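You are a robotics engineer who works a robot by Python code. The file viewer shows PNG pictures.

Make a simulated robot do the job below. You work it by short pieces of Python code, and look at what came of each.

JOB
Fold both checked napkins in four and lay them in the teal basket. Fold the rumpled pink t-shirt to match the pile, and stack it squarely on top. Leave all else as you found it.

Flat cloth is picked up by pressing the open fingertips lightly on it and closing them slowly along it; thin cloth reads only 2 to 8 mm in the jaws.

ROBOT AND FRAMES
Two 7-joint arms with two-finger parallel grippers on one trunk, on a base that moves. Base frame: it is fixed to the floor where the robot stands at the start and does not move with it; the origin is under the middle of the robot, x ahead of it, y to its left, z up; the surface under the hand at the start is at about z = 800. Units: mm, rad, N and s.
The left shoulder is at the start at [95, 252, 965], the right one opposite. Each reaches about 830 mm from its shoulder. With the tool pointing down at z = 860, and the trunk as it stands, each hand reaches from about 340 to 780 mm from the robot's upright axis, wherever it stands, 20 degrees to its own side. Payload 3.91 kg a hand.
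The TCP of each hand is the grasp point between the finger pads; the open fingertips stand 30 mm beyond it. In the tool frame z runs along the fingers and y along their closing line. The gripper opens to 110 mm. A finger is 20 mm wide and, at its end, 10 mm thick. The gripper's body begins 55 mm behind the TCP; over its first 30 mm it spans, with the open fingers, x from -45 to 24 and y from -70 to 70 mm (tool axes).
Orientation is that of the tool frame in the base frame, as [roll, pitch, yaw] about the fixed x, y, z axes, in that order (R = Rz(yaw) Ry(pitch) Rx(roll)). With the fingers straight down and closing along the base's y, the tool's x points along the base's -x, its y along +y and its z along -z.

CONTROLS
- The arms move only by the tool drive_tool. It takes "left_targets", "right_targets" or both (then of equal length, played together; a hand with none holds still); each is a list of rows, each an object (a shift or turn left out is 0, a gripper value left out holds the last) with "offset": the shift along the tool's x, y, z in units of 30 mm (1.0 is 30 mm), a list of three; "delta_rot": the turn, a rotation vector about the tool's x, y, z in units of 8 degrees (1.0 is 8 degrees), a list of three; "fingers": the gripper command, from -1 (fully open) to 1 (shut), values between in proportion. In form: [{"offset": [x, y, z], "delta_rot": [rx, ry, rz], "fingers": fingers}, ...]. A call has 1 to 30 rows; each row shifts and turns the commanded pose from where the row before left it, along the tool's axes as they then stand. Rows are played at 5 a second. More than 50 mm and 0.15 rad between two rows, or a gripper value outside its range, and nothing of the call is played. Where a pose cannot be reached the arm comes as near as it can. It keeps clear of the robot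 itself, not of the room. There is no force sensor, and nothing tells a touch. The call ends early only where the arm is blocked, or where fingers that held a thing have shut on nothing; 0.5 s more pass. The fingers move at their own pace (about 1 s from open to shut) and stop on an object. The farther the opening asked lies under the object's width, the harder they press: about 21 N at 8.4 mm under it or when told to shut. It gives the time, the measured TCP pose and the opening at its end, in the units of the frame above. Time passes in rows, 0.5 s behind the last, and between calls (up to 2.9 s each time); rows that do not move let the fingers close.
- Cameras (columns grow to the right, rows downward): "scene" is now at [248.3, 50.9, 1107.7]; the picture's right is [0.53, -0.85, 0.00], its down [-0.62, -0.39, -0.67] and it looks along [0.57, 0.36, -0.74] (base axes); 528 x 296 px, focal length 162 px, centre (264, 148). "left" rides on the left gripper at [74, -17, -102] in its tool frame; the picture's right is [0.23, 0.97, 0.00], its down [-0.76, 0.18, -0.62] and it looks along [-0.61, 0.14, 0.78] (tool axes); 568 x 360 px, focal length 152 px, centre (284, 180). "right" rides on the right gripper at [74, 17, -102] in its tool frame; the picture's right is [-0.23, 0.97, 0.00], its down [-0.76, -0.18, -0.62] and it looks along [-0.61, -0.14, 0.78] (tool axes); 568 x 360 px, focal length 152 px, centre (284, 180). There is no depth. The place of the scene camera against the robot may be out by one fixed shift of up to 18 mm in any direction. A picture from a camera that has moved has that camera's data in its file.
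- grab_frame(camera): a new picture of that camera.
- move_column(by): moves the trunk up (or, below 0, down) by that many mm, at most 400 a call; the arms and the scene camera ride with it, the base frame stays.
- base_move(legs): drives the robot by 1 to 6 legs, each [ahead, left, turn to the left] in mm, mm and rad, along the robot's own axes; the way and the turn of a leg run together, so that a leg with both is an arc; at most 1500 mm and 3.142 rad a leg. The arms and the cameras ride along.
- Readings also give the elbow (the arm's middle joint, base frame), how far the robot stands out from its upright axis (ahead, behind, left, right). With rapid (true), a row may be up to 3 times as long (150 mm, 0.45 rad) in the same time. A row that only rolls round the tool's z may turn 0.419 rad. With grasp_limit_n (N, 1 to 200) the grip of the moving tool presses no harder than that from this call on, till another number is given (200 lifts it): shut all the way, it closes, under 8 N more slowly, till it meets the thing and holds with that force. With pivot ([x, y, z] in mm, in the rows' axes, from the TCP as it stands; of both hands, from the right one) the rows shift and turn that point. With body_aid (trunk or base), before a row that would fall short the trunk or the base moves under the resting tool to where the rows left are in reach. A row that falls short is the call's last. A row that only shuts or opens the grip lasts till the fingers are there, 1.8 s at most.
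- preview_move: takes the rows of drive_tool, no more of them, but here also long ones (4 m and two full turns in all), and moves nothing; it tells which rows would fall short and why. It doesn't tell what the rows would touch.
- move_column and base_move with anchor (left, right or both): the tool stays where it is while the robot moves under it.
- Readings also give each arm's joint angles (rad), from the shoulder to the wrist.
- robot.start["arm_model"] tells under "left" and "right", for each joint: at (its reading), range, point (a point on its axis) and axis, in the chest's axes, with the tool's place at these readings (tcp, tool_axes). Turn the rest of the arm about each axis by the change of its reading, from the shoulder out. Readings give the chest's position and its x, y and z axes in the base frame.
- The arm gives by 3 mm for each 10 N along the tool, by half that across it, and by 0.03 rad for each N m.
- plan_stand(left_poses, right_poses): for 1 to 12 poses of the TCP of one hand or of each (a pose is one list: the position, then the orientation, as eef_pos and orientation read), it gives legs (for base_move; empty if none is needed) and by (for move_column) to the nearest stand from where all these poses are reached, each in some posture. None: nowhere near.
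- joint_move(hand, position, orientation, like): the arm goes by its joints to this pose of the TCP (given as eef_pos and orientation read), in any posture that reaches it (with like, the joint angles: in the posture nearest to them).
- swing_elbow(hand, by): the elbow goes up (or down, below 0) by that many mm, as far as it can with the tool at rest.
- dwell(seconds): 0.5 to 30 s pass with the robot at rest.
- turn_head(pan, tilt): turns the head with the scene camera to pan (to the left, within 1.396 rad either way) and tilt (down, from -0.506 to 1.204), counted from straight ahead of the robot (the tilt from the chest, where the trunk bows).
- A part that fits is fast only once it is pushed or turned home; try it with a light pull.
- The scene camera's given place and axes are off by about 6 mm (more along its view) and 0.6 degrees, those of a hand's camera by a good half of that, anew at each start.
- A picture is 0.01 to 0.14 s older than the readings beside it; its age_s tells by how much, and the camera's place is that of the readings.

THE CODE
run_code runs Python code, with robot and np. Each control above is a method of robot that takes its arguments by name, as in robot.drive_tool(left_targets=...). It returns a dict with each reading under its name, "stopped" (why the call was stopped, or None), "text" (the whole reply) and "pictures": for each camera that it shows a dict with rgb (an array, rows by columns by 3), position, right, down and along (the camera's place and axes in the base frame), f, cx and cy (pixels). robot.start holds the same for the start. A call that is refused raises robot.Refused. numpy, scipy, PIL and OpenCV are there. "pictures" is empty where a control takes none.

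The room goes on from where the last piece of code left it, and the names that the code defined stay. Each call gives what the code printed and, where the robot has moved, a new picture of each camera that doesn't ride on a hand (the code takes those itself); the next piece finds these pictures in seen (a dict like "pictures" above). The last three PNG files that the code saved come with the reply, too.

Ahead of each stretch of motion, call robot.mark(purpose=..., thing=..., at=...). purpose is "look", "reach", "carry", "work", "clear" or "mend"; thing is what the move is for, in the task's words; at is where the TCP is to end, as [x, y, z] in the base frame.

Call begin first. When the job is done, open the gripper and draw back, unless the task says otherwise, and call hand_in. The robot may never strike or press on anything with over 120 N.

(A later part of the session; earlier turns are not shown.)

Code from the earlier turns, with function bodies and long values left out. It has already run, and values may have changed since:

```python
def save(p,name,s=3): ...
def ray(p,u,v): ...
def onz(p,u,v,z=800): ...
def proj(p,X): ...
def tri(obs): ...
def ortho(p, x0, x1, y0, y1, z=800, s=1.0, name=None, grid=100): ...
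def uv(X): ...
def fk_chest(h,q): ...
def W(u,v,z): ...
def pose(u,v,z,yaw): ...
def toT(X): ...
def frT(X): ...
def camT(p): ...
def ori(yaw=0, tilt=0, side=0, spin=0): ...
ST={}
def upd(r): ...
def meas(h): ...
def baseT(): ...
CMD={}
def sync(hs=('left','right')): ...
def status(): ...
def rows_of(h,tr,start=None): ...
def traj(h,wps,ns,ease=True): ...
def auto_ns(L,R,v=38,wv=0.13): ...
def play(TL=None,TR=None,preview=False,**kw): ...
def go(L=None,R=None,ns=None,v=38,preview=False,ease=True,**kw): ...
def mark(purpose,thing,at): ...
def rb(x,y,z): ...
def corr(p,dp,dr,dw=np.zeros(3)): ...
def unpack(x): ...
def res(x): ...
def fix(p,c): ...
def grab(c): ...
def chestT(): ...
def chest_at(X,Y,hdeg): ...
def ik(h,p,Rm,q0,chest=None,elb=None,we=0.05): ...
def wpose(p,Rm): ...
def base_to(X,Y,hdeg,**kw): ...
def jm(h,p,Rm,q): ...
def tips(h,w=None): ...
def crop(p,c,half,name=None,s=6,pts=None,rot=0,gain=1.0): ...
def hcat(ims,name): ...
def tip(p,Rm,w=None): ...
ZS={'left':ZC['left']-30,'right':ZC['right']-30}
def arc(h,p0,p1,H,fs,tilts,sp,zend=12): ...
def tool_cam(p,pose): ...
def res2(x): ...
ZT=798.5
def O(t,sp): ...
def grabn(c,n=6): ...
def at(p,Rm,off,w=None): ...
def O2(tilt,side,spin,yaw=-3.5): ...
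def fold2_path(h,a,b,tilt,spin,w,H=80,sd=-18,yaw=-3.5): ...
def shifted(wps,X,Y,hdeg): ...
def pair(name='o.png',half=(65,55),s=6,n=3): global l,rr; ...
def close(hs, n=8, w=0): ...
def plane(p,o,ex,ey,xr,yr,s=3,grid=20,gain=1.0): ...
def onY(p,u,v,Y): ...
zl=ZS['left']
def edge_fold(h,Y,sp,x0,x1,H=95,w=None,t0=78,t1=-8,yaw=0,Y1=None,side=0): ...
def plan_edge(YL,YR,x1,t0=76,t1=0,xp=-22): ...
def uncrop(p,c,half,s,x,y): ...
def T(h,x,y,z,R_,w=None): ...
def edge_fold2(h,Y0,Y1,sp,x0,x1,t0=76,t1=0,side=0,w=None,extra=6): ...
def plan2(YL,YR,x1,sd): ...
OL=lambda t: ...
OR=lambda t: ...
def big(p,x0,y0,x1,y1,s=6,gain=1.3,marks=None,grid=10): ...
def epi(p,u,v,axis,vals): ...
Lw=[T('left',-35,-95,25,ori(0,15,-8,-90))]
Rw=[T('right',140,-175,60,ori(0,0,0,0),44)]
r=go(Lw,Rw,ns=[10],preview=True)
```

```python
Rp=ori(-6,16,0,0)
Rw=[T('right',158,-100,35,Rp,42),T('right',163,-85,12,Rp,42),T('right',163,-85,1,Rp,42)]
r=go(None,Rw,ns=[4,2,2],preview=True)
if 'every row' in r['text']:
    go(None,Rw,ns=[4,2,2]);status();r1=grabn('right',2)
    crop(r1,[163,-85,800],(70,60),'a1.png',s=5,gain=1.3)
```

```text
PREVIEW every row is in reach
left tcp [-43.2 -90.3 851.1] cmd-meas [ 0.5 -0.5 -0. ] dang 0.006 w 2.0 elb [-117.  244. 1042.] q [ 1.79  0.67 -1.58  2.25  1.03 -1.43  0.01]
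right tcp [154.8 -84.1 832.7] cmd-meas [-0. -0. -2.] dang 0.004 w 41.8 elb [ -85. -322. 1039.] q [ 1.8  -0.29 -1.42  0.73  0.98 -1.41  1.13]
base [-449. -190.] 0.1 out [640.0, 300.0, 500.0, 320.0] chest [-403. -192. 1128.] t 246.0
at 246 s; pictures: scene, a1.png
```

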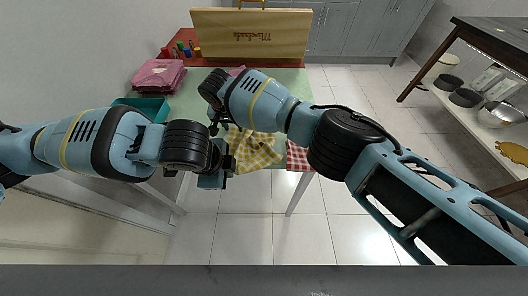

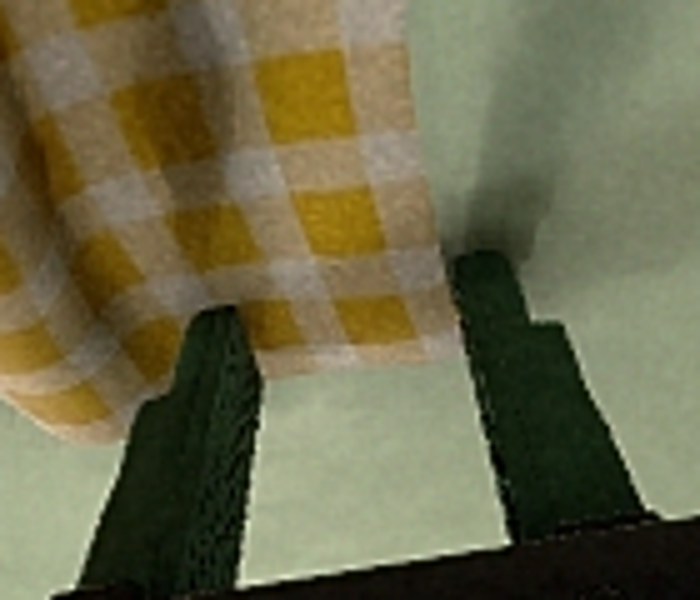

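```python
close(['right'],n=7);print(ST['right_grip_width'])
if ST['right_grip_width']>1:
    mark("mend","yellow napkin",[160,-250,1120])
    Lw=[T('left',-5,-80,110,ori(0,15,-5,-105)),T('left',85,-55,215,ori(0,20,0,-145)),T('left',170,-50,295,ori(0,25,0,-180))]
    Rw=[T('right',165,-140,105,ori(0,16,0,-22)),T('right',185,-212,215,ori(0,20,0,-58)),T('right',170,-245,295,ori(0,25,0,-92))]
    r=go(Lw,Rw,ns=[5,6,6],preview=True)
    if 'every row' in r['text']:
        go(Lw,Rw,ns=[5,6,6]);robot.dwell(seconds=0.6);status()
        l=grabn('left',3);s=grabn('scene',4);rr=grabn('right',3)
        hcat([crop(l,[165,-100,1020],(90,90),gain=1.4,s=3),crop(rr,[165,-200,1020],(90,90),gain=1.4,s=3),big(s,190,15,310,140,s=5)],'a1.png')
```

```text
8.9
PREVIEW every row is in reach
left tcp [ 156.4  -49.9 1120.2] cmd-meas [ 0.9 -0.1 -0.6] dang 0.007 w 2.0 elb [ -92.  194. 1204.] q [ 2.34  0.5  -1.44  1.52  1.42 -1.61 -2.13]
right tcp [ 156.8 -244.8 1124. ] cmd-meas [ 0.5 -0.2 -0.9] dang 0.006 w 2.6 elb [ -55. -483. 1152.] q [ 2.13  0.2  -1.09  1.37  1.11 -1.86  2.62]
base [-449. -190.] 0.1 out [650.0, 300.0, 460.0, 370.0] chest [-403. -192. 1126.] t 253.2
at 254 s; pictures: scene, a1.png
```

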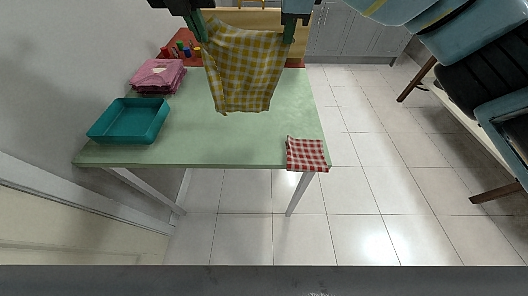

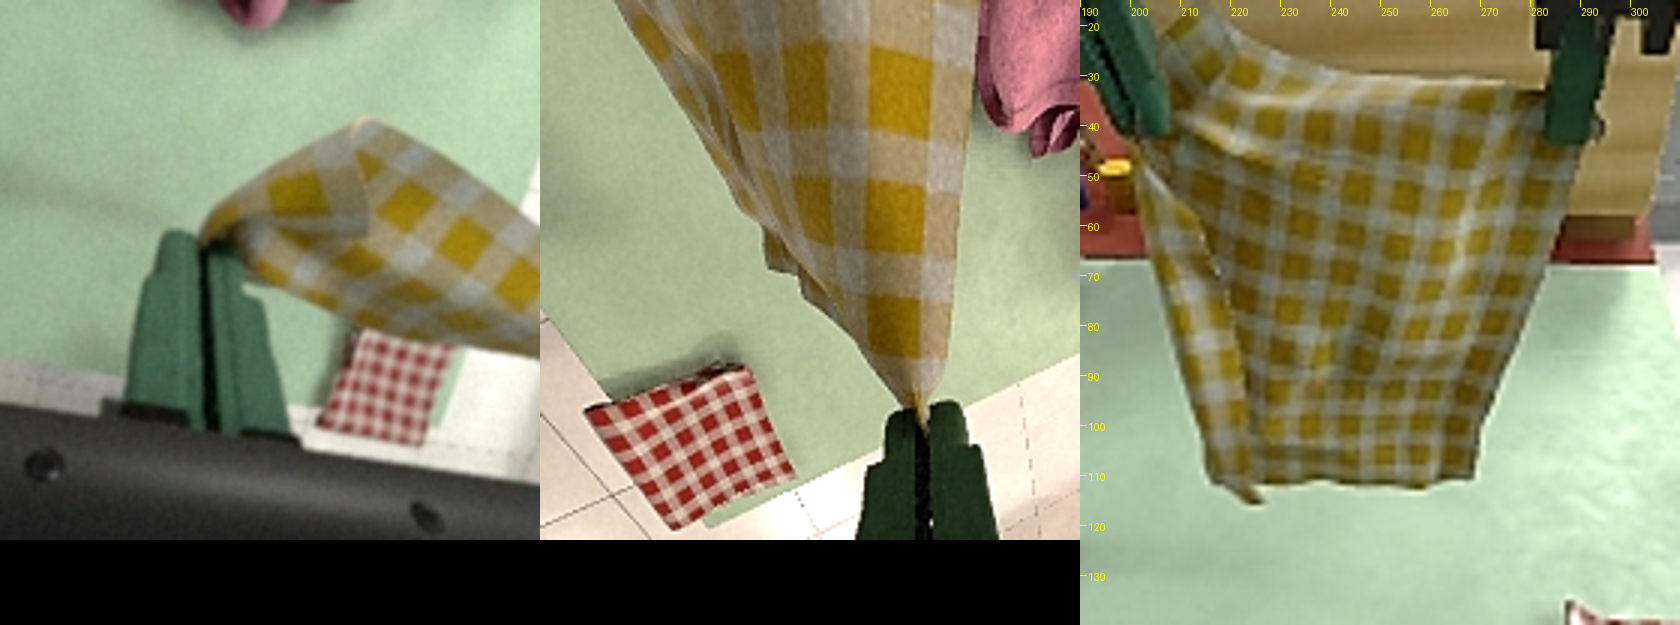

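```python
mark("mend","yellow napkin",[-20,-240,840])
Lw=[T('left',225,-5,235,ori(0,25,0,-180)),T('left',215,-5,205,ori(0,24,0,-180)),T('left',100,-25,105,ori(0,18,0,-180)),T('left',-18,-40,12,ori(0,15,0,-180))]
Rw=[T('right',225,-205,235,ori(0,25,0,-92)),T('right',215,-206,205,ori(0,24,0,-92)),T('right',100,-227,105,ori(0,18,0,-92)),T('right',-18,-242,12,ori(0,15,0,-92))]
r=go(Lw,Rw,ns=[3,2,6,6],preview=True)
if 'every row' in r['text']:
    go(Lw,Rw,ns=[3,2,6,6]);status()
    l=grabn('left',3);s=grabn('scene',4);rr=grabn('right',3)
    hcat([ortho(s,-40,260,-290,10,ZT+2,2,grid=20),ortho(l,-40,260,-290,10,ZT+2,2,grid=20),ortho(rr,-40,260,-290,10,ZS['right']+1,2,grid=20)],'a1.png')
```

```text
PREVIEW every row is in reach
left tcp [-26.2 -39.6 838.5] cmd-meas [ 0.5 -0.4 -0.1] dang 0.006 w 2.0 elb [-124.  262. 1067.] q [ 1.89  0.74 -1.71  2.22  1.05 -1.43 -1.6 ]
right tcp [ -25.9 -242.   841.7] cmd-meas [0.2 0.  0.2] dang 0.004 w 2.6 elb [-123. -533.  930.] q [ 1.42  0.35 -1.2   2.06  0.78 -1.9   3.01]
base [-449. -190.] 0.1 out [500.0, 300.0, 520.0, 410.0] chest [-403. -192. 1126.] t 258.4
at 258 s; pictures: scene, a1.png
```

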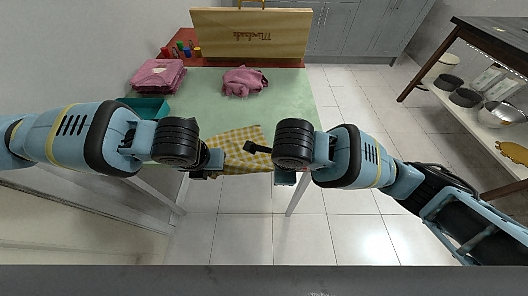

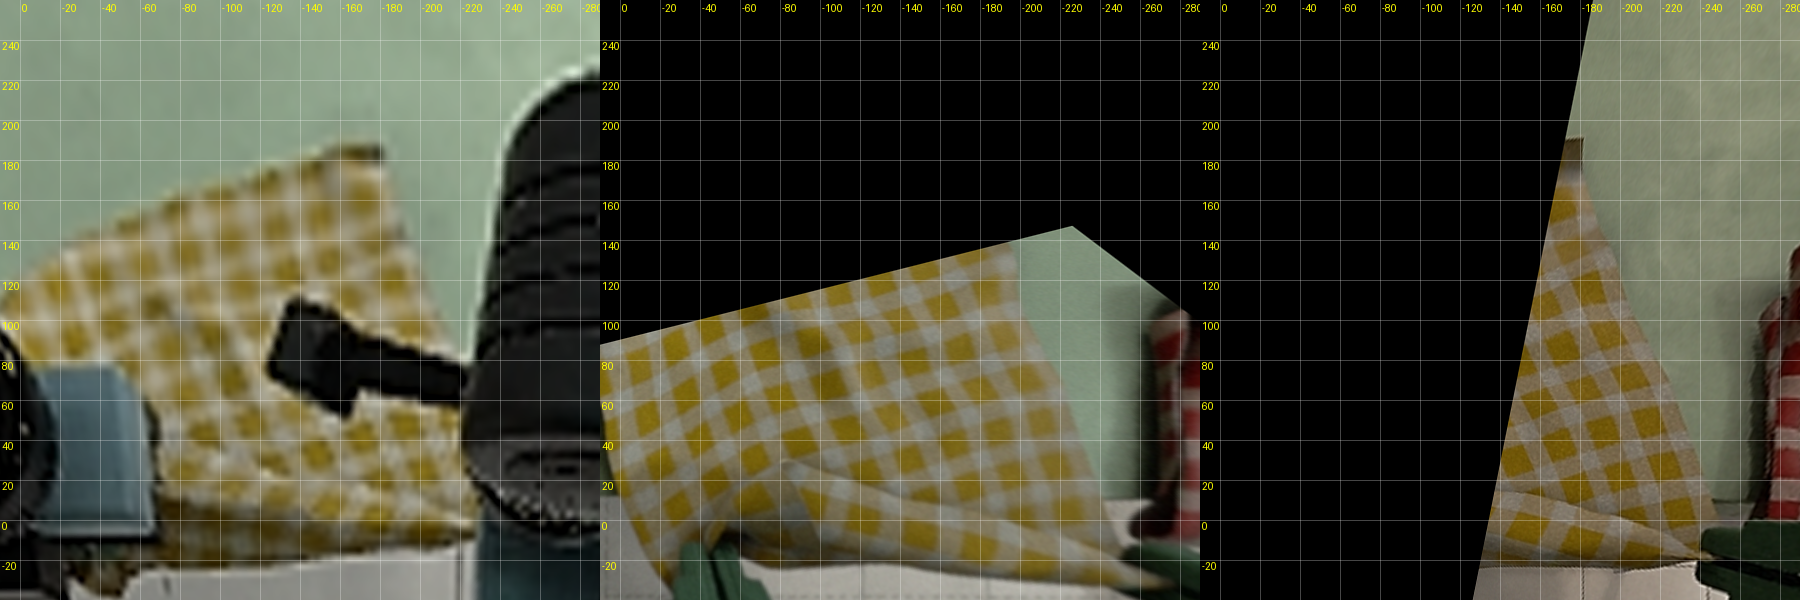

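```python
mark("mend","yellow napkin",[85,-125,830])
Rw=[T('right',-24,-242,12,ori(0,12,0,-90),20),T('right',-45,-245,45,ori(0,10,0,-75),30),T('right',40,-235,75,ori(0,5,0,0),60),T('right',85,-150,45,ori(0,0,0,75),76),T('right',85,-125,15,ori(0,0,0,90),76),T('right',85,-125,-1.5,ori(0,0,0,90),76)]
r=go(None,Rw,ns=[2,3,10,10,3,2],preview=True)
if 'every row' in r['text']:
    go(None,Rw,ns=[2,3,10,10,3,2]);status()
    s=grabn('scene',4);rr=grabn('right',3)
    hcat([ortho(s,-40,260,-290,50,ZT+2,2,grid=20),ortho(rr,-40,260,-290,50,ZS['right']+1,2,grid=20)],'a1.png')
```

```text
PREVIEW every row is in reach
left tcp [-26.4 -39.6 838.7] cmd-meas [ 0.6 -0.4 -0.3] dang 0.004 w 2.0 elb [-124.  263. 1067.] q [ 1.9   0.74 -1.71  2.22  1.05 -1.43 -1.6 ]
right tcp [  85.2 -125.6  830.8] cmd-meas [-0.2  0.6 -1.4] dang 0.010 w 76.3 elb [ -63. -394. 1044.] q [ 1.84 -0.06 -1.53  1.1   1.34 -1.52 -0.4 ]
base [-449. -190.] 0.1 out [590.0, 300.0, 520.0, 310.0] chest [-403. -192. 1126.] t 265.0
at 265 s; pictures: scene, a1.png
```

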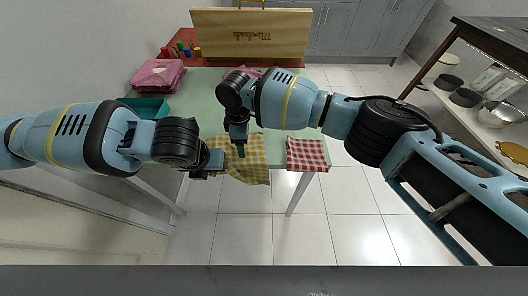

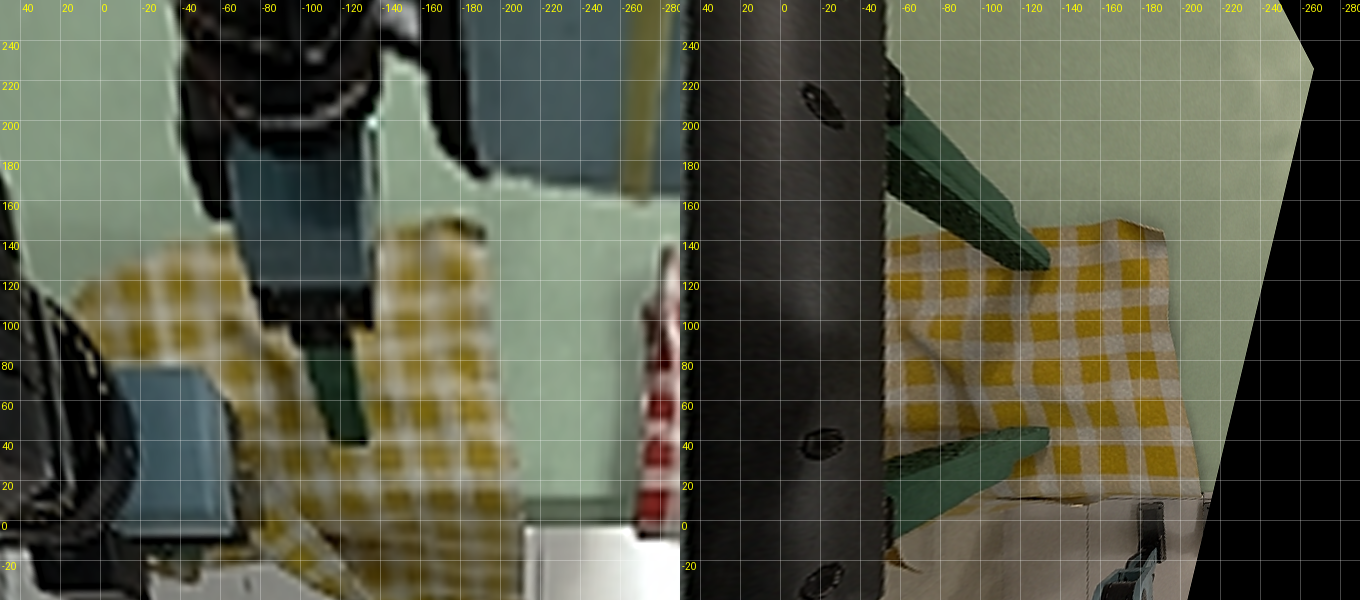

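```python
mark("mend","yellow napkin",[165,-160,830])
Lw=[T('left',-22,-40,14,ori(0,15,0,-180),24),T('left',-35,-35,60,ori(0,12,0,-165),30),T('left',-20,-25,75,ori(0,12,0,-140),44),T('left',20,-20,80,ori(0,12,0,-95),44)]
Rw=[(None,),(None,),T('right',100,-132,-1.5,ori(0,0,0,90)),T('right',165,-160,-1.5,ori(0,0,0,88))]
r=go(Lw,Rw,ns=[2,3,4,6],preview=True)
if 'every row' in r['text']:
    go(Lw,Rw,ns=[2,3,4,6]);status()
    s=grabn('scene',4);l=grabn('left',3)
    hcat([ortho(s,-60,260,-290,50,ZT+2,2,grid=20),ortho(l,-60,260,-290,50,ZS['left']+1,2,grid=20)],'a1.png')
```

```text
PREVIEW every row is in reach
left tcp [ 13.9 -20.  906.8] cmd-meas [-0.2  0.  -0.1] dang 0.005 w 43.9 elb [-129.  270. 1074.] q [ 1.89  0.77 -1.44  2.1   1.26 -1.59 -0.34]
right tcp [ 164.4 -160.3  831.6] cmd-meas [ 0.6  0.3 -2.2] dang 0.004 w 76.0 elb [ -68. -360. 1055.] q [ 1.87 -0.16 -1.48  0.64  1.35 -1.48 -0.73]
base [-449. -190.] 0.1 out [670.0, 300.0, 530.0, 320.0] chest [-404. -192. 1126.] t 268.5
at 269 s; pictures: scene, a1.png
```

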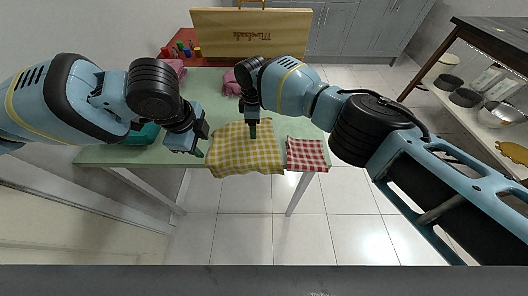

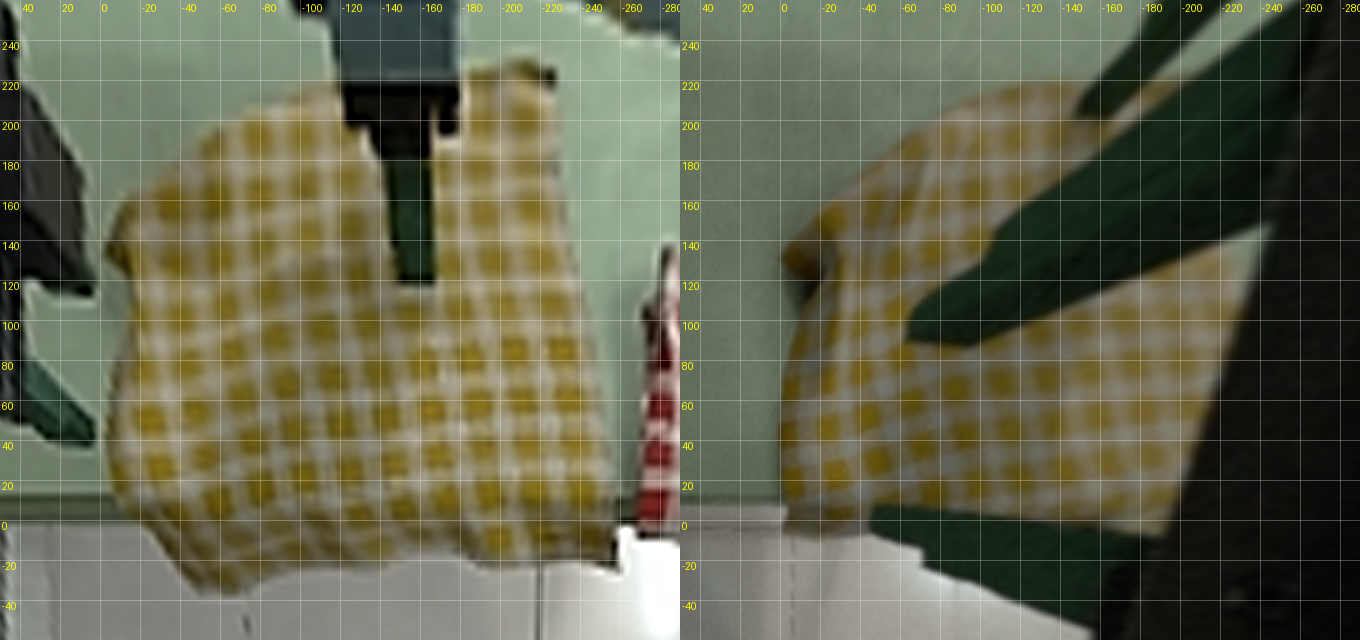

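```python
mark("mend","yellow napkin",[110,-120,826])
go(None,[T('right',175,-165,-1.2,ori(0,0,0,81)),T('right',172,-168,15,ori(0,2,0,81))],ns=[3,1])
Rw=[T('right',150,-300,80,ori(0,8,0,90),50),T('right',90,-400,95,ori(0,15,0,90),50),(None,)]
Lw=[T('left',90,-70,60,ori(0,5,0,-92),80),T('left',112,-122,18,ori(0,0,0,-90),84),T('left',112,-122,-1.8,ori(0,0,0,-90),84)]
L2=[T('left',170,-85,-1.8,ori(0,0,0,-75)),T('left',175,-80,-1.8,ori(0,0,0,-15)),T('left',140,-95,-1.8,ori(0,0,0,0)),T('left',38,-115,-1.8,ori(0,0,0,0))]
r=go(Lw+L2,Rw+[(None,)]*4,ns=[4,3,2,4,8,3,5],preview=True)
if 'every row' in r['text']:
    go(Lw,Rw,ns=[4,3,2]);status();s=grabn('scene',3);a=ortho(s,-60,300,-290,70,ZT+2,2,grid=20)
    if CMD['left'][0][2]-meas('left')[0][2]<-0.8:
        go(L2,ns=[4,11,3,6]);status()
    s=grabn('scene',4);l=grabn('left',3)
    hcat([a,ortho(s,-60,300,-290,70,ZT+2,2,grid=20)],'a1.png');save(l,'l.png',2)
```

```text
PREVIEW every row is in reach
left tcp [ 111.6 -121.8  827.2] cmd-meas [ 0.4 -0.2 -1.6] dang 0.003 w 84.0 elb [ -68.  129. 1038.] q [ 1.82  0.3  -1.49  1.34  1.33 -1.52 -0.53]
right tcp [  81.1 -400.5  924.9] cmd-meas [ 1.1  0.5 -0. ] dang 0.005 w 50.0 elb [-133. -662. 1098.] q [ 1.98  0.8  -1.49  1.91  1.29 -1.49 -0.46]
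base [-449. -190.] 0.1 out [620.0, 300.0, 390.0, 540.0] chest [-403. -192. 1126.] t 273.0
left tcp [  38.5 -114.4  827.2] cmd-meas [-0.5 -0.6 -1.6] dang 0.008 w 84.1 elb [ -86.  167. 1015.] q [ 1.72  0.42 -1.43  1.69  1.25 -1.61  1.25]
right tcp [  81.1 -400.5  925.2] cmd-meas [ 1.1  0.5 -0.3] dang 0.004 w 50.0 elb [-133. -662. 1099.] q [ 1.98  0.8  -1.49  1.9   1.29 -1.49 -0.46]
base [-449. -190.] 0.1 out [580.0, 300.0, 420.0, 540.0] chest [-403. -192. 1127.] t 278.3
at 279 s; pictures: scene, a1.png, l.png
```

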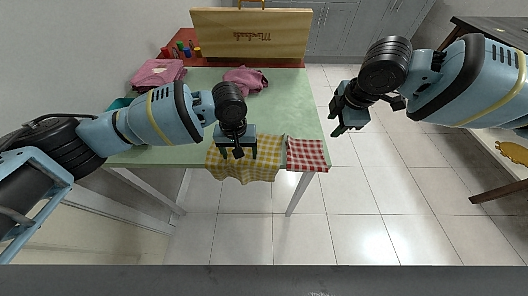

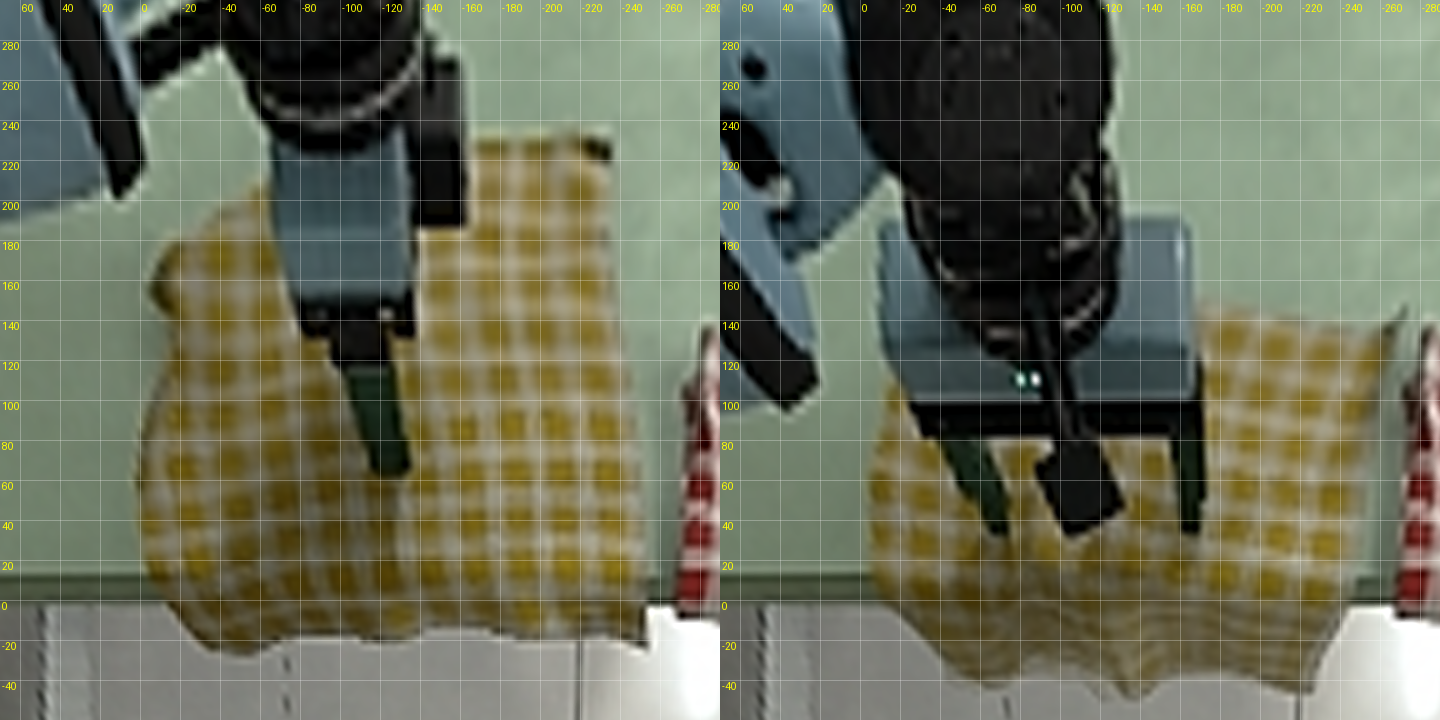

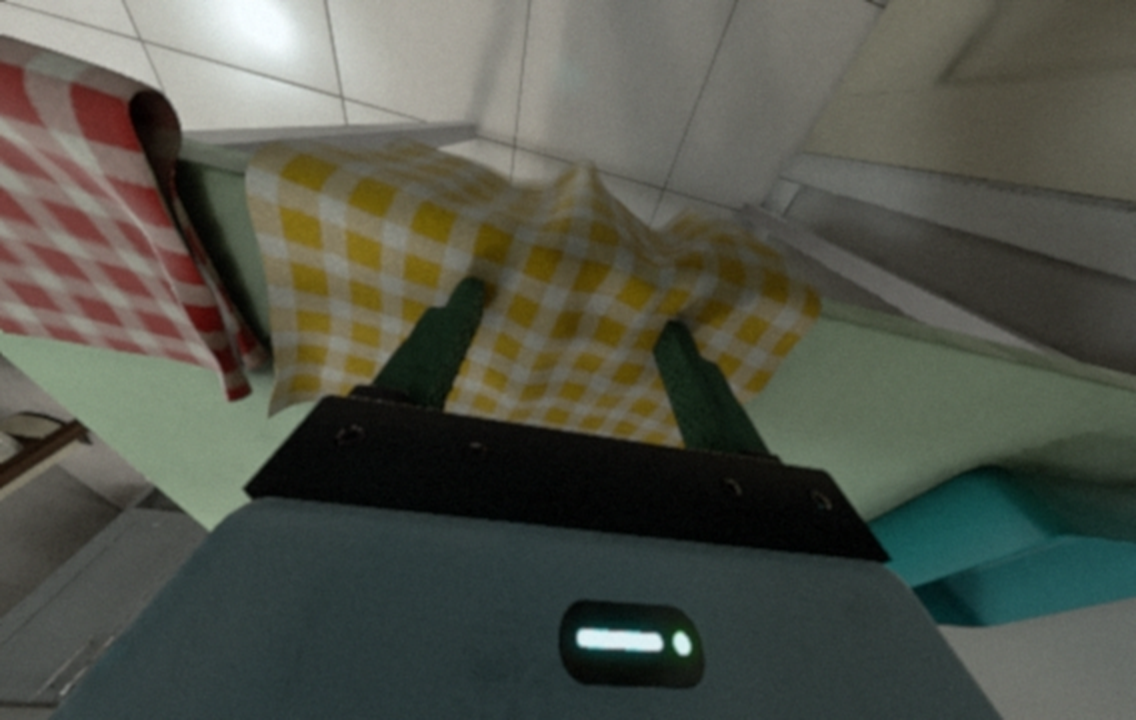

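```python
go([T('left',38,-112,-1.8,ori(0,0,0,10)),T('left',128,-112,-1.8,ori(0,0,0,10)),T('left',128,-110,15,ori(0,0,0,8))],ns=[3,7,1])
go([T('left',100,-30,85,ori(0,12,0,-60),50)],ns=[10]);status()
s=grabn('scene',5);l=grabn('left',3)
hcat([ortho(s,-60,300,-290,70,ZT+2,2.2,grid=20),ortho(l,-60,300,-290,70,zl+2,2.2,grid=20)],'a1.png')
```

```text
left tcp [ 93.3 -29.1 912. ] cmd-meas [ 0.4 -0.9 -0.3] dang 0.005 w 50.2 elb [-104.  236. 1076.] q [ 1.91  0.64 -1.42  1.79  1.27 -1.56  0.08]
right tcp [  81.2 -400.5  925.2] cmd-meas [ 1.   0.5 -0.3] dang 0.005 w 50.0 elb [-133. -662. 1098.] q [ 1.99  0.8  -1.49  1.91  1.29 -1.49 -0.46]
base [-449. -190.] 0.1 out [590.0, 300.0, 500.0, 540.0] chest [-403. -192. 1126.] t 285.3
at 285 s; pictures: scene, a1.png
```

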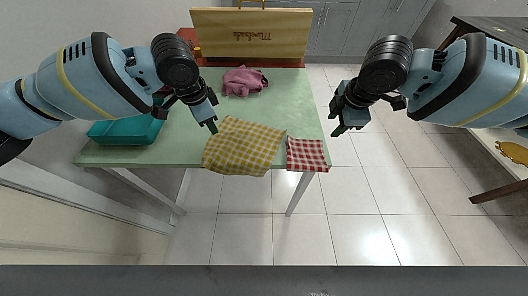

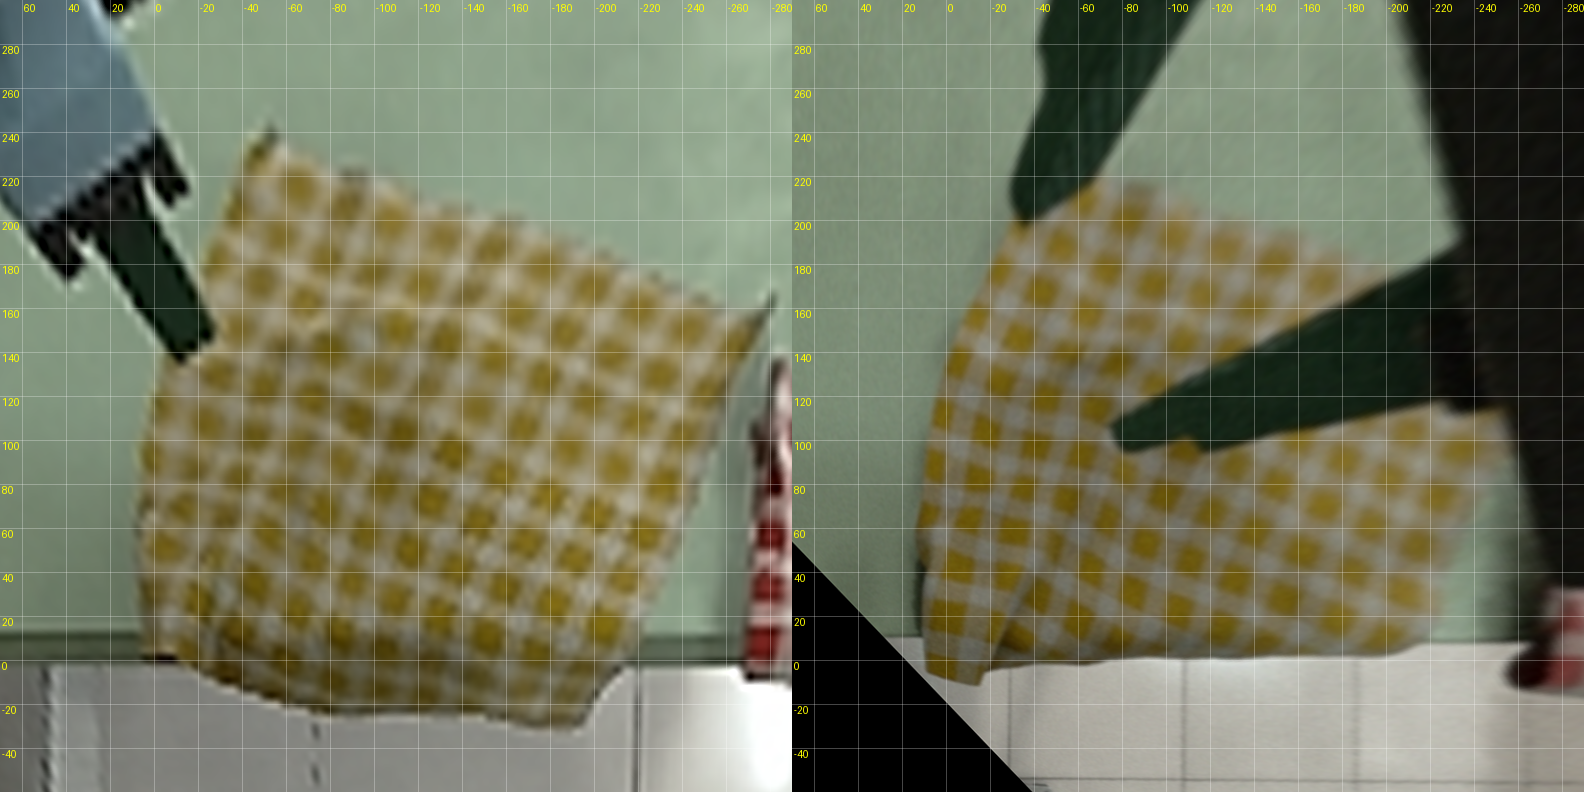

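```python
mark("mend","yellow napkin",[85,-115,825])
Lw=[T('left',85,-105,30,ori(0,0,0,-98),64),T('left',85,-115,-3,ori(0,0,0,-100),64)]
L2=[T('left',160,-85,-3,ori(0,0,0,-90)),T('left',175,-75,-3,ori(0,0,0,-15)),T('left',140,-90,-3,ori(0,0,0,-5)),T('left',36,-105,-3,ori(0,0,0,-3))]
r=go(Lw+L2,ns=[6,3,4,11,3,5],preview=True)
if 'every row' in r['text']:
    go(Lw,ns=[6,3]);status()
    go(L2[:2],ns=[5,12]);s=grabn('scene',3);a=ortho(s,-60,340,-290,130,ZT+2,1.8,grid=20)
    go(L2[2:],ns=[3,6]);status()
    s=grabn('scene',4);l=grabn('left',3)
    hcat([a,ortho(s,-60,340,-290,130,ZT+2,1.8,grid=20)],'a1.png');big(l,110,30,460,230,s=3,grid=0).save('l.png')
```

```text
PREVIEW every row is in reach
left tcp [  85.2 -114.2  826.9] cmd-meas [-0.2 -0.8 -2.5] dang 0.004 w 62.2 elb [ -71.  149. 1045.] q [ 1.84  0.36 -1.55  1.48  1.36 -1.5  -0.61]
right tcp [  80.9 -400.4  925.3] cmd-meas [ 1.3  0.4 -0.4] dang 0.004 w 50.0 elb [-133. -662. 1098.] q [ 1.98  0.8  -1.49  1.91  1.29 -1.49 -0.46]
base [-449. -190.] 0.1 out [600.0, 300.0, 410.0, 540.0] chest [-404. -192. 1127.] t 287.7
left tcp [  37.6 -103.9  827. ] cmd-meas [-1.6 -1.1 -2.6] dang 0.010 w 63.7 elb [ -87.  177. 1023.] q [ 1.75  0.45 -1.47  1.71  1.28 -1.58  1.2 ]
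right tcp [  81.1 -400.5  925.2] cmd-meas [ 1.1  0.5 -0.3] dang 0.004 w 50.0 elb [-132. -661. 1099.] q [ 1.98  0.8  -1.49  1.91  1.29 -1.49 -0.46]
base [-449. -190.] 0.1 out [580.0, 300.0, 430.0, 540.0] chest [-404. -192. 1127.] t 293.7
at 294 s; pictures: scene, a1.png, l.png
```

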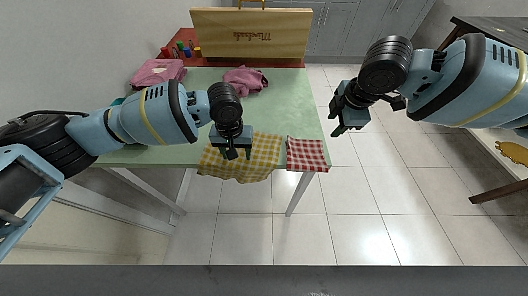

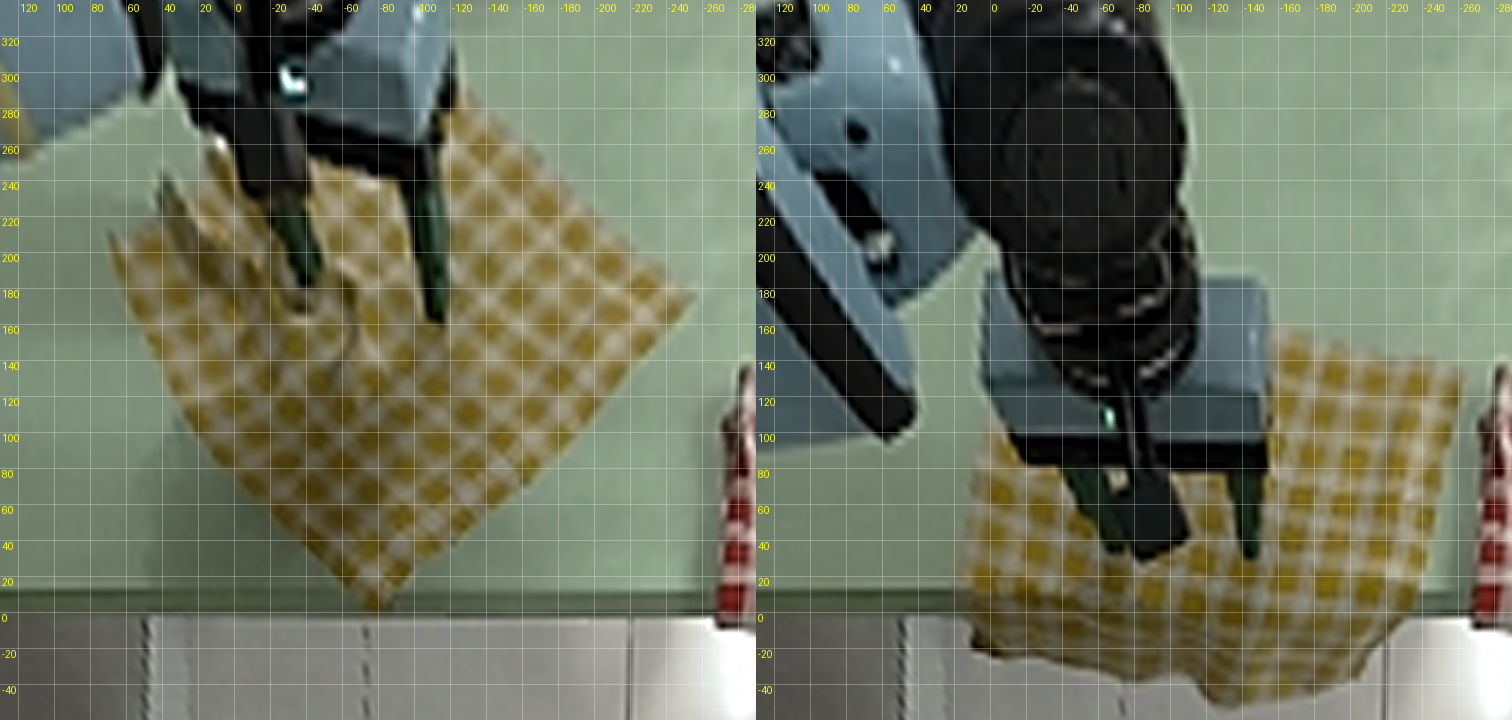

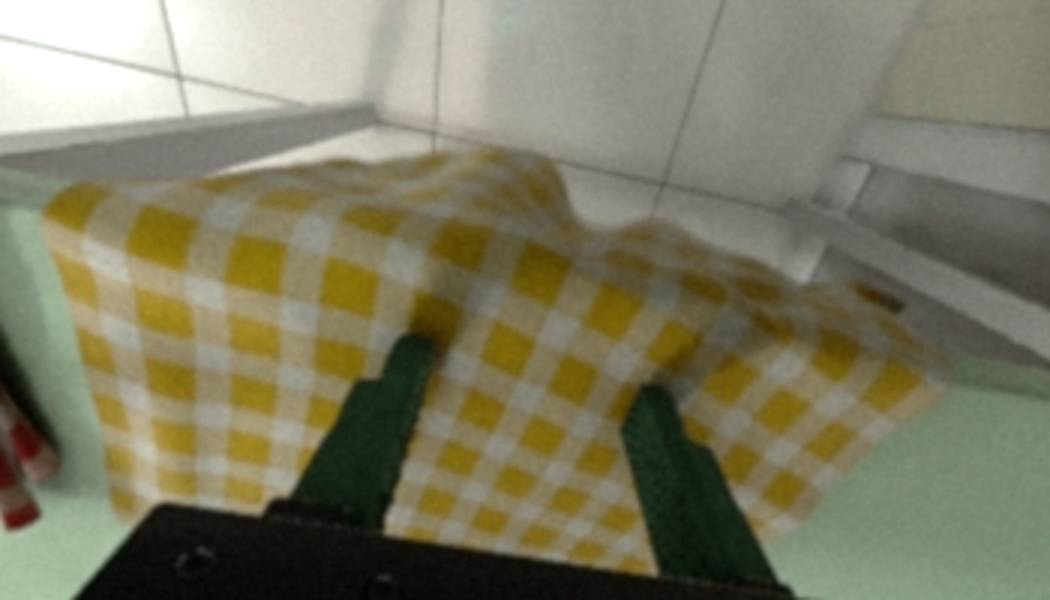

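```python
go([T('left',50,-107,-3,ori(0,0,0,6)),T('left',124,-112,-3,ori(0,0,0,12))],ns=[3,7])
s=grabn('scene',5);l=grabn('left',3);status()
hcat([ortho(s,-60,300,-290,70,ZT+2,2.2,grid=20),ortho(l,-60,300,-290,70,zl+1,2.2,grid=20)],'a1.png')
```

```text
left tcp [ 123.7 -110.9  827.5] cmd-meas [ 0.3 -1.1 -3.1] dang 0.006 w 63.7 elb [ -70.  127. 1031.] q [ 1.79  0.29 -1.43  1.29  1.3  -1.56  1.19]
right tcp [  80.8 -400.5  925.3] cmd-meas [ 1.4  0.5 -0.4] dang 0.004 w 50.0 elb [-132. -661. 1099.] q [ 1.98  0.8  -1.49  1.9   1.29 -1.49 -0.46]
base [-449. -190.] 0.1 out [630.0, 300.0, 390.0, 540.0] chest [-404. -192. 1127.] t 298.1
at 298 s; pictures: scene, a1.png
```

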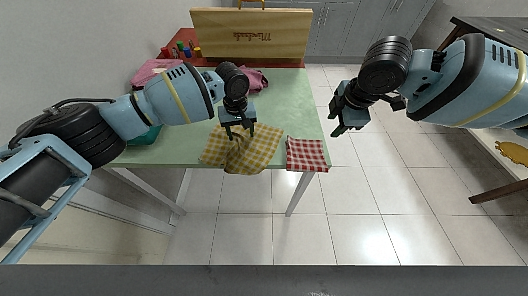

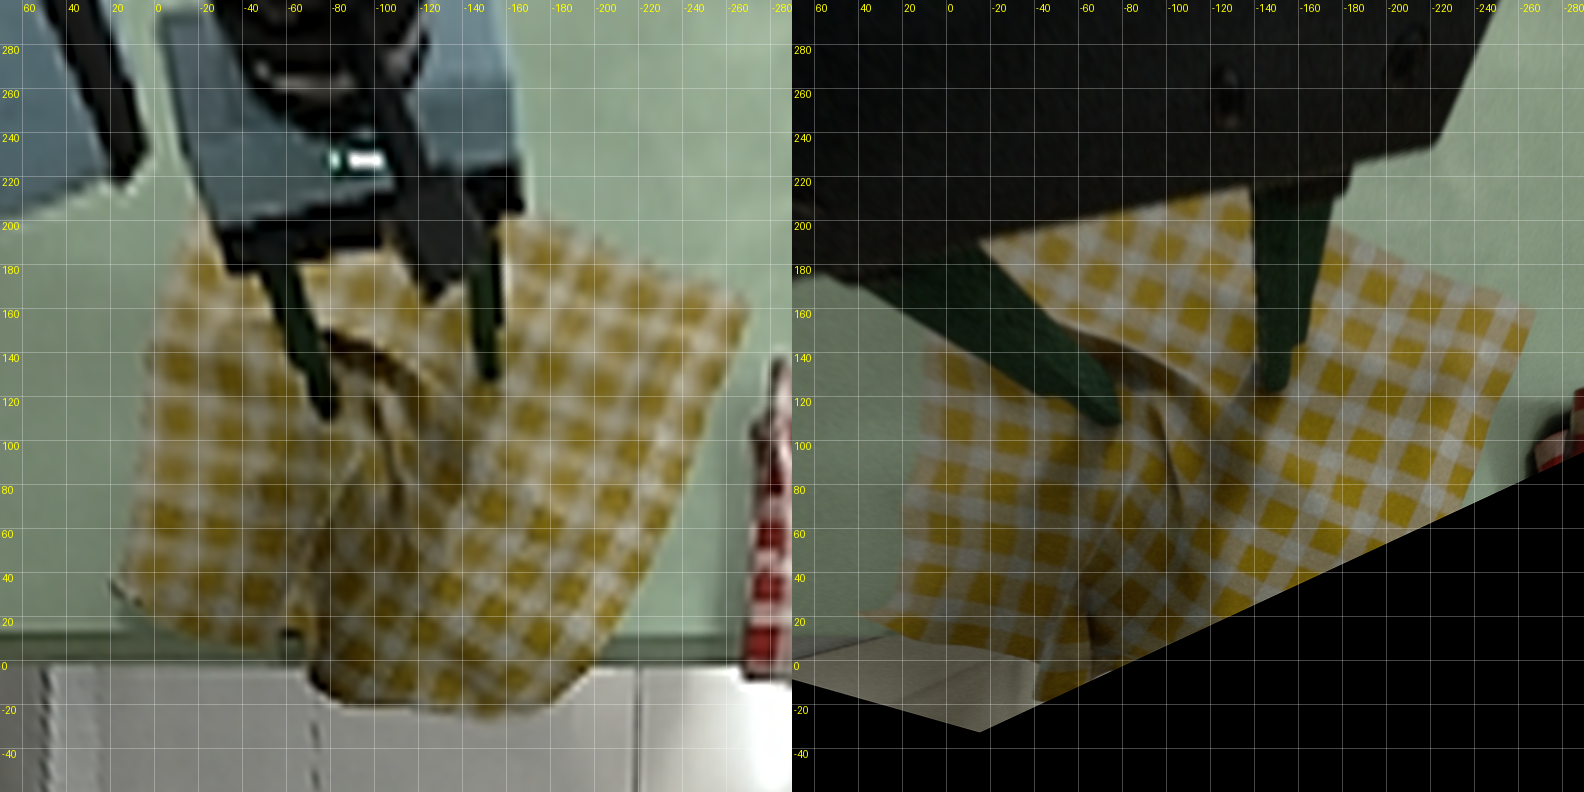

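```python
mark("reach","red napkin",[-45,-333,807])
go([T('left',124,-112,15,ori(0,0,0,10)),T('left',90,-160,80,ori(0,15,0,-50),56)],ns=[1,8])
base_to(-450,-330,0,anchor='left');status()
EL=ori(0,76,0,-90)
Lw=[tip([-25,-320,830],ori(0,60,0,-90),60),tip([-22,-333,802],EL),tip([12,-333,802],EL)]
r=go(Lw,ns=[10,3,3],preview=True)
if 'every row' in r['text']:
    go(Lw[:2],ns=[10,3]);status();l=grabn('left',3);s=grabn('scene',4)
    hcat([crop(l,tips('left').mean(0),(80,65),s=5,gain=1.3),ortho(s,-60,300,-430,70,ZT+2,1.8,grid=20)],'a1.png')
```

```text
base stop: None
left tcp [  82.5 -153.9  906.1] cmd-meas [0. 0. 0.] dang 0.000 w 57.8 elb [-116.  115. 1085.] q [ 1.94  0.7  -1.49  1.87  1.24 -1.49  0.3 ]
right tcp [  80.9 -536.8  924.9] cmd-meas [0. 0. 0.] dang 0.000 w 50.0 elb [-132. -798. 1099.] q [ 1.98  0.8  -1.49  1.9   1.29 -1.49 -0.46]
base [-454. -330.] 0.1 out [580.0, 300.0, 510.0, 540.0] chest [-404. -329. 1127.] t 303.9
PREVIEW every row is in reach
left tcp [ -51.1 -333.3  809.5] cmd-meas [-0.   0.3 -0.2] dang 0.005 w 60.8 elb [ -73. -185. 1072.] q [ 2.   -0.27 -2.46  2.    0.35 -2.01  1.07]
right tcp [  80.9 -537.1  924.7] cmd-meas [0.  0.3 0.2] dang 0.000 w 50.0 elb [-132. -799. 1098.] q [ 1.98  0.8  -1.49  1.91  1.29 -1.49 -0.46]
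base [-454. -330.] 0.1 out [580.0, 300.0, 320.0, 540.0] chest [-404. -329. 1126.] t 307.0
at 307 s; pictures: scene, a1.png
```

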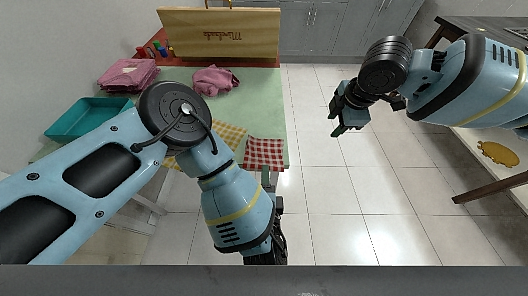

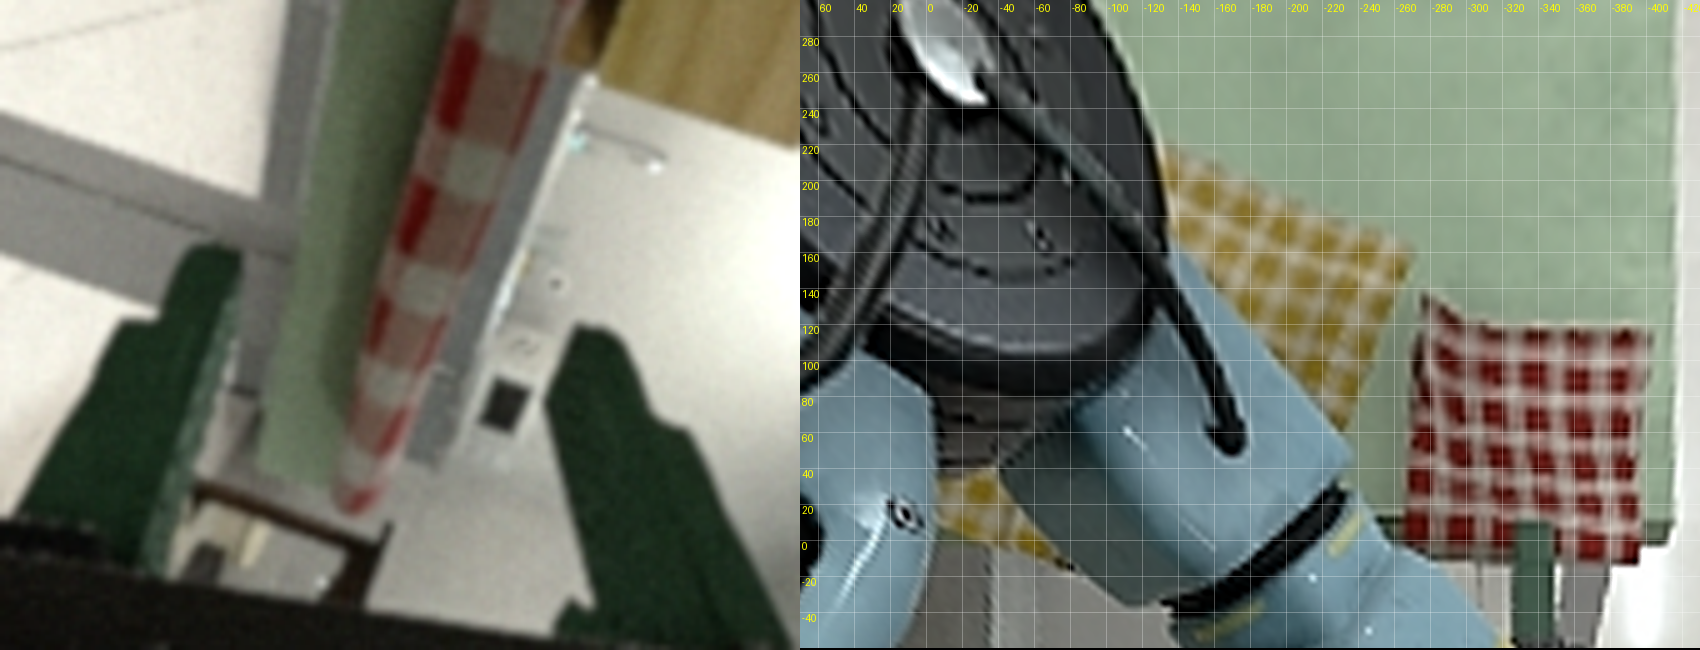

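```python
go([tip([12,-333,802],EL)],ns=[3]);go([tip([7,-333,801],EL,0)],ns=[6],ease=False);print(ST['left_grip_width'])
if ST['left_grip_width']>1:
    mark("carry","red napkin",[177,340,990])
    Lw=[T('left',16,-333,28,ori(0,70,0,-90)),T('left',55,-330,90,ori(0,42,0,-90)),T('left',105,-300,185,ori(0,15,0,-85)),T('left',140,-100,200,ori(0,8,5,-45))]
    r=go(Lw,ns=[2,5,5,7],preview=True)
    if 'every row' in r['text']:
        go(Lw,ns=[2,5,5,7]);base_to(-325,-303,0);status()
        Lw=[T('left',177,180,185,ori(0,0,15,-10)),T('left',177,335,165,ori(0,0,20,0))]
        r=go(Lw,ns=[8,6],preview=True)
        if 'every row' in r['text']:
            go(Lw,ns=[8,6]);status();l=grabn('left',3);s=grabn('scene',4)
            hcat([crop(l,[177,335,880],(100,100),s=3,gain=1.6),ortho(l,60,330,160,450,ZT+52,2,grid=20),big(s,0,85,100,190,s=6)],'a1.png')
```

```text
9.6
PREVIEW every row is in reach
base stop: None
left tcp [ 267.2  -77.3 1025.9] cmd-meas [0. 0. 0.] dang 0.000 w 9.5 elb [  20.  121. 1198.] q [ 2.37  0.63 -1.74  1.51  1.65 -1.58  0.08]
right tcp [ 210.5 -511.   924.4] cmd-meas [0. 0. 0.] dang 0.000 w 50.0 elb [  -4. -772. 1099.] q [ 1.98  0.8  -1.49  1.9   1.29 -1.49 -0.46]
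base [-321. -303.] -0.4 out [640.0, 300.0, 500.0, 540.0] chest [-273. -302. 1127.] t 316.5
PREVIEW every row is in reach
left tcp [177.1 324.9 990.8] cmd-meas [-0.1 -0.1 -0.2] dang 0.004 w 9.2 elb [-130.  258. 1155.] q [ 2.43  1.26 -1.9   1.36  1.33 -1.64  0.07]
right tcp [ 210.1 -511.2  924.8] cmd-meas [ 0.4  0.2 -0.4] dang 0.000 w 50.0 elb [  -4. -772. 1099.] q [ 1.98  0.8  -1.49  1.9   1.29 -1.49 -0.46]
base [-321. -303.] -0.4 out [580.0, 300.0, 660.0, 540.0] chest [-274. -302. 1128.] t 320.0
at 320 s; pictures: scene, a1.png
```

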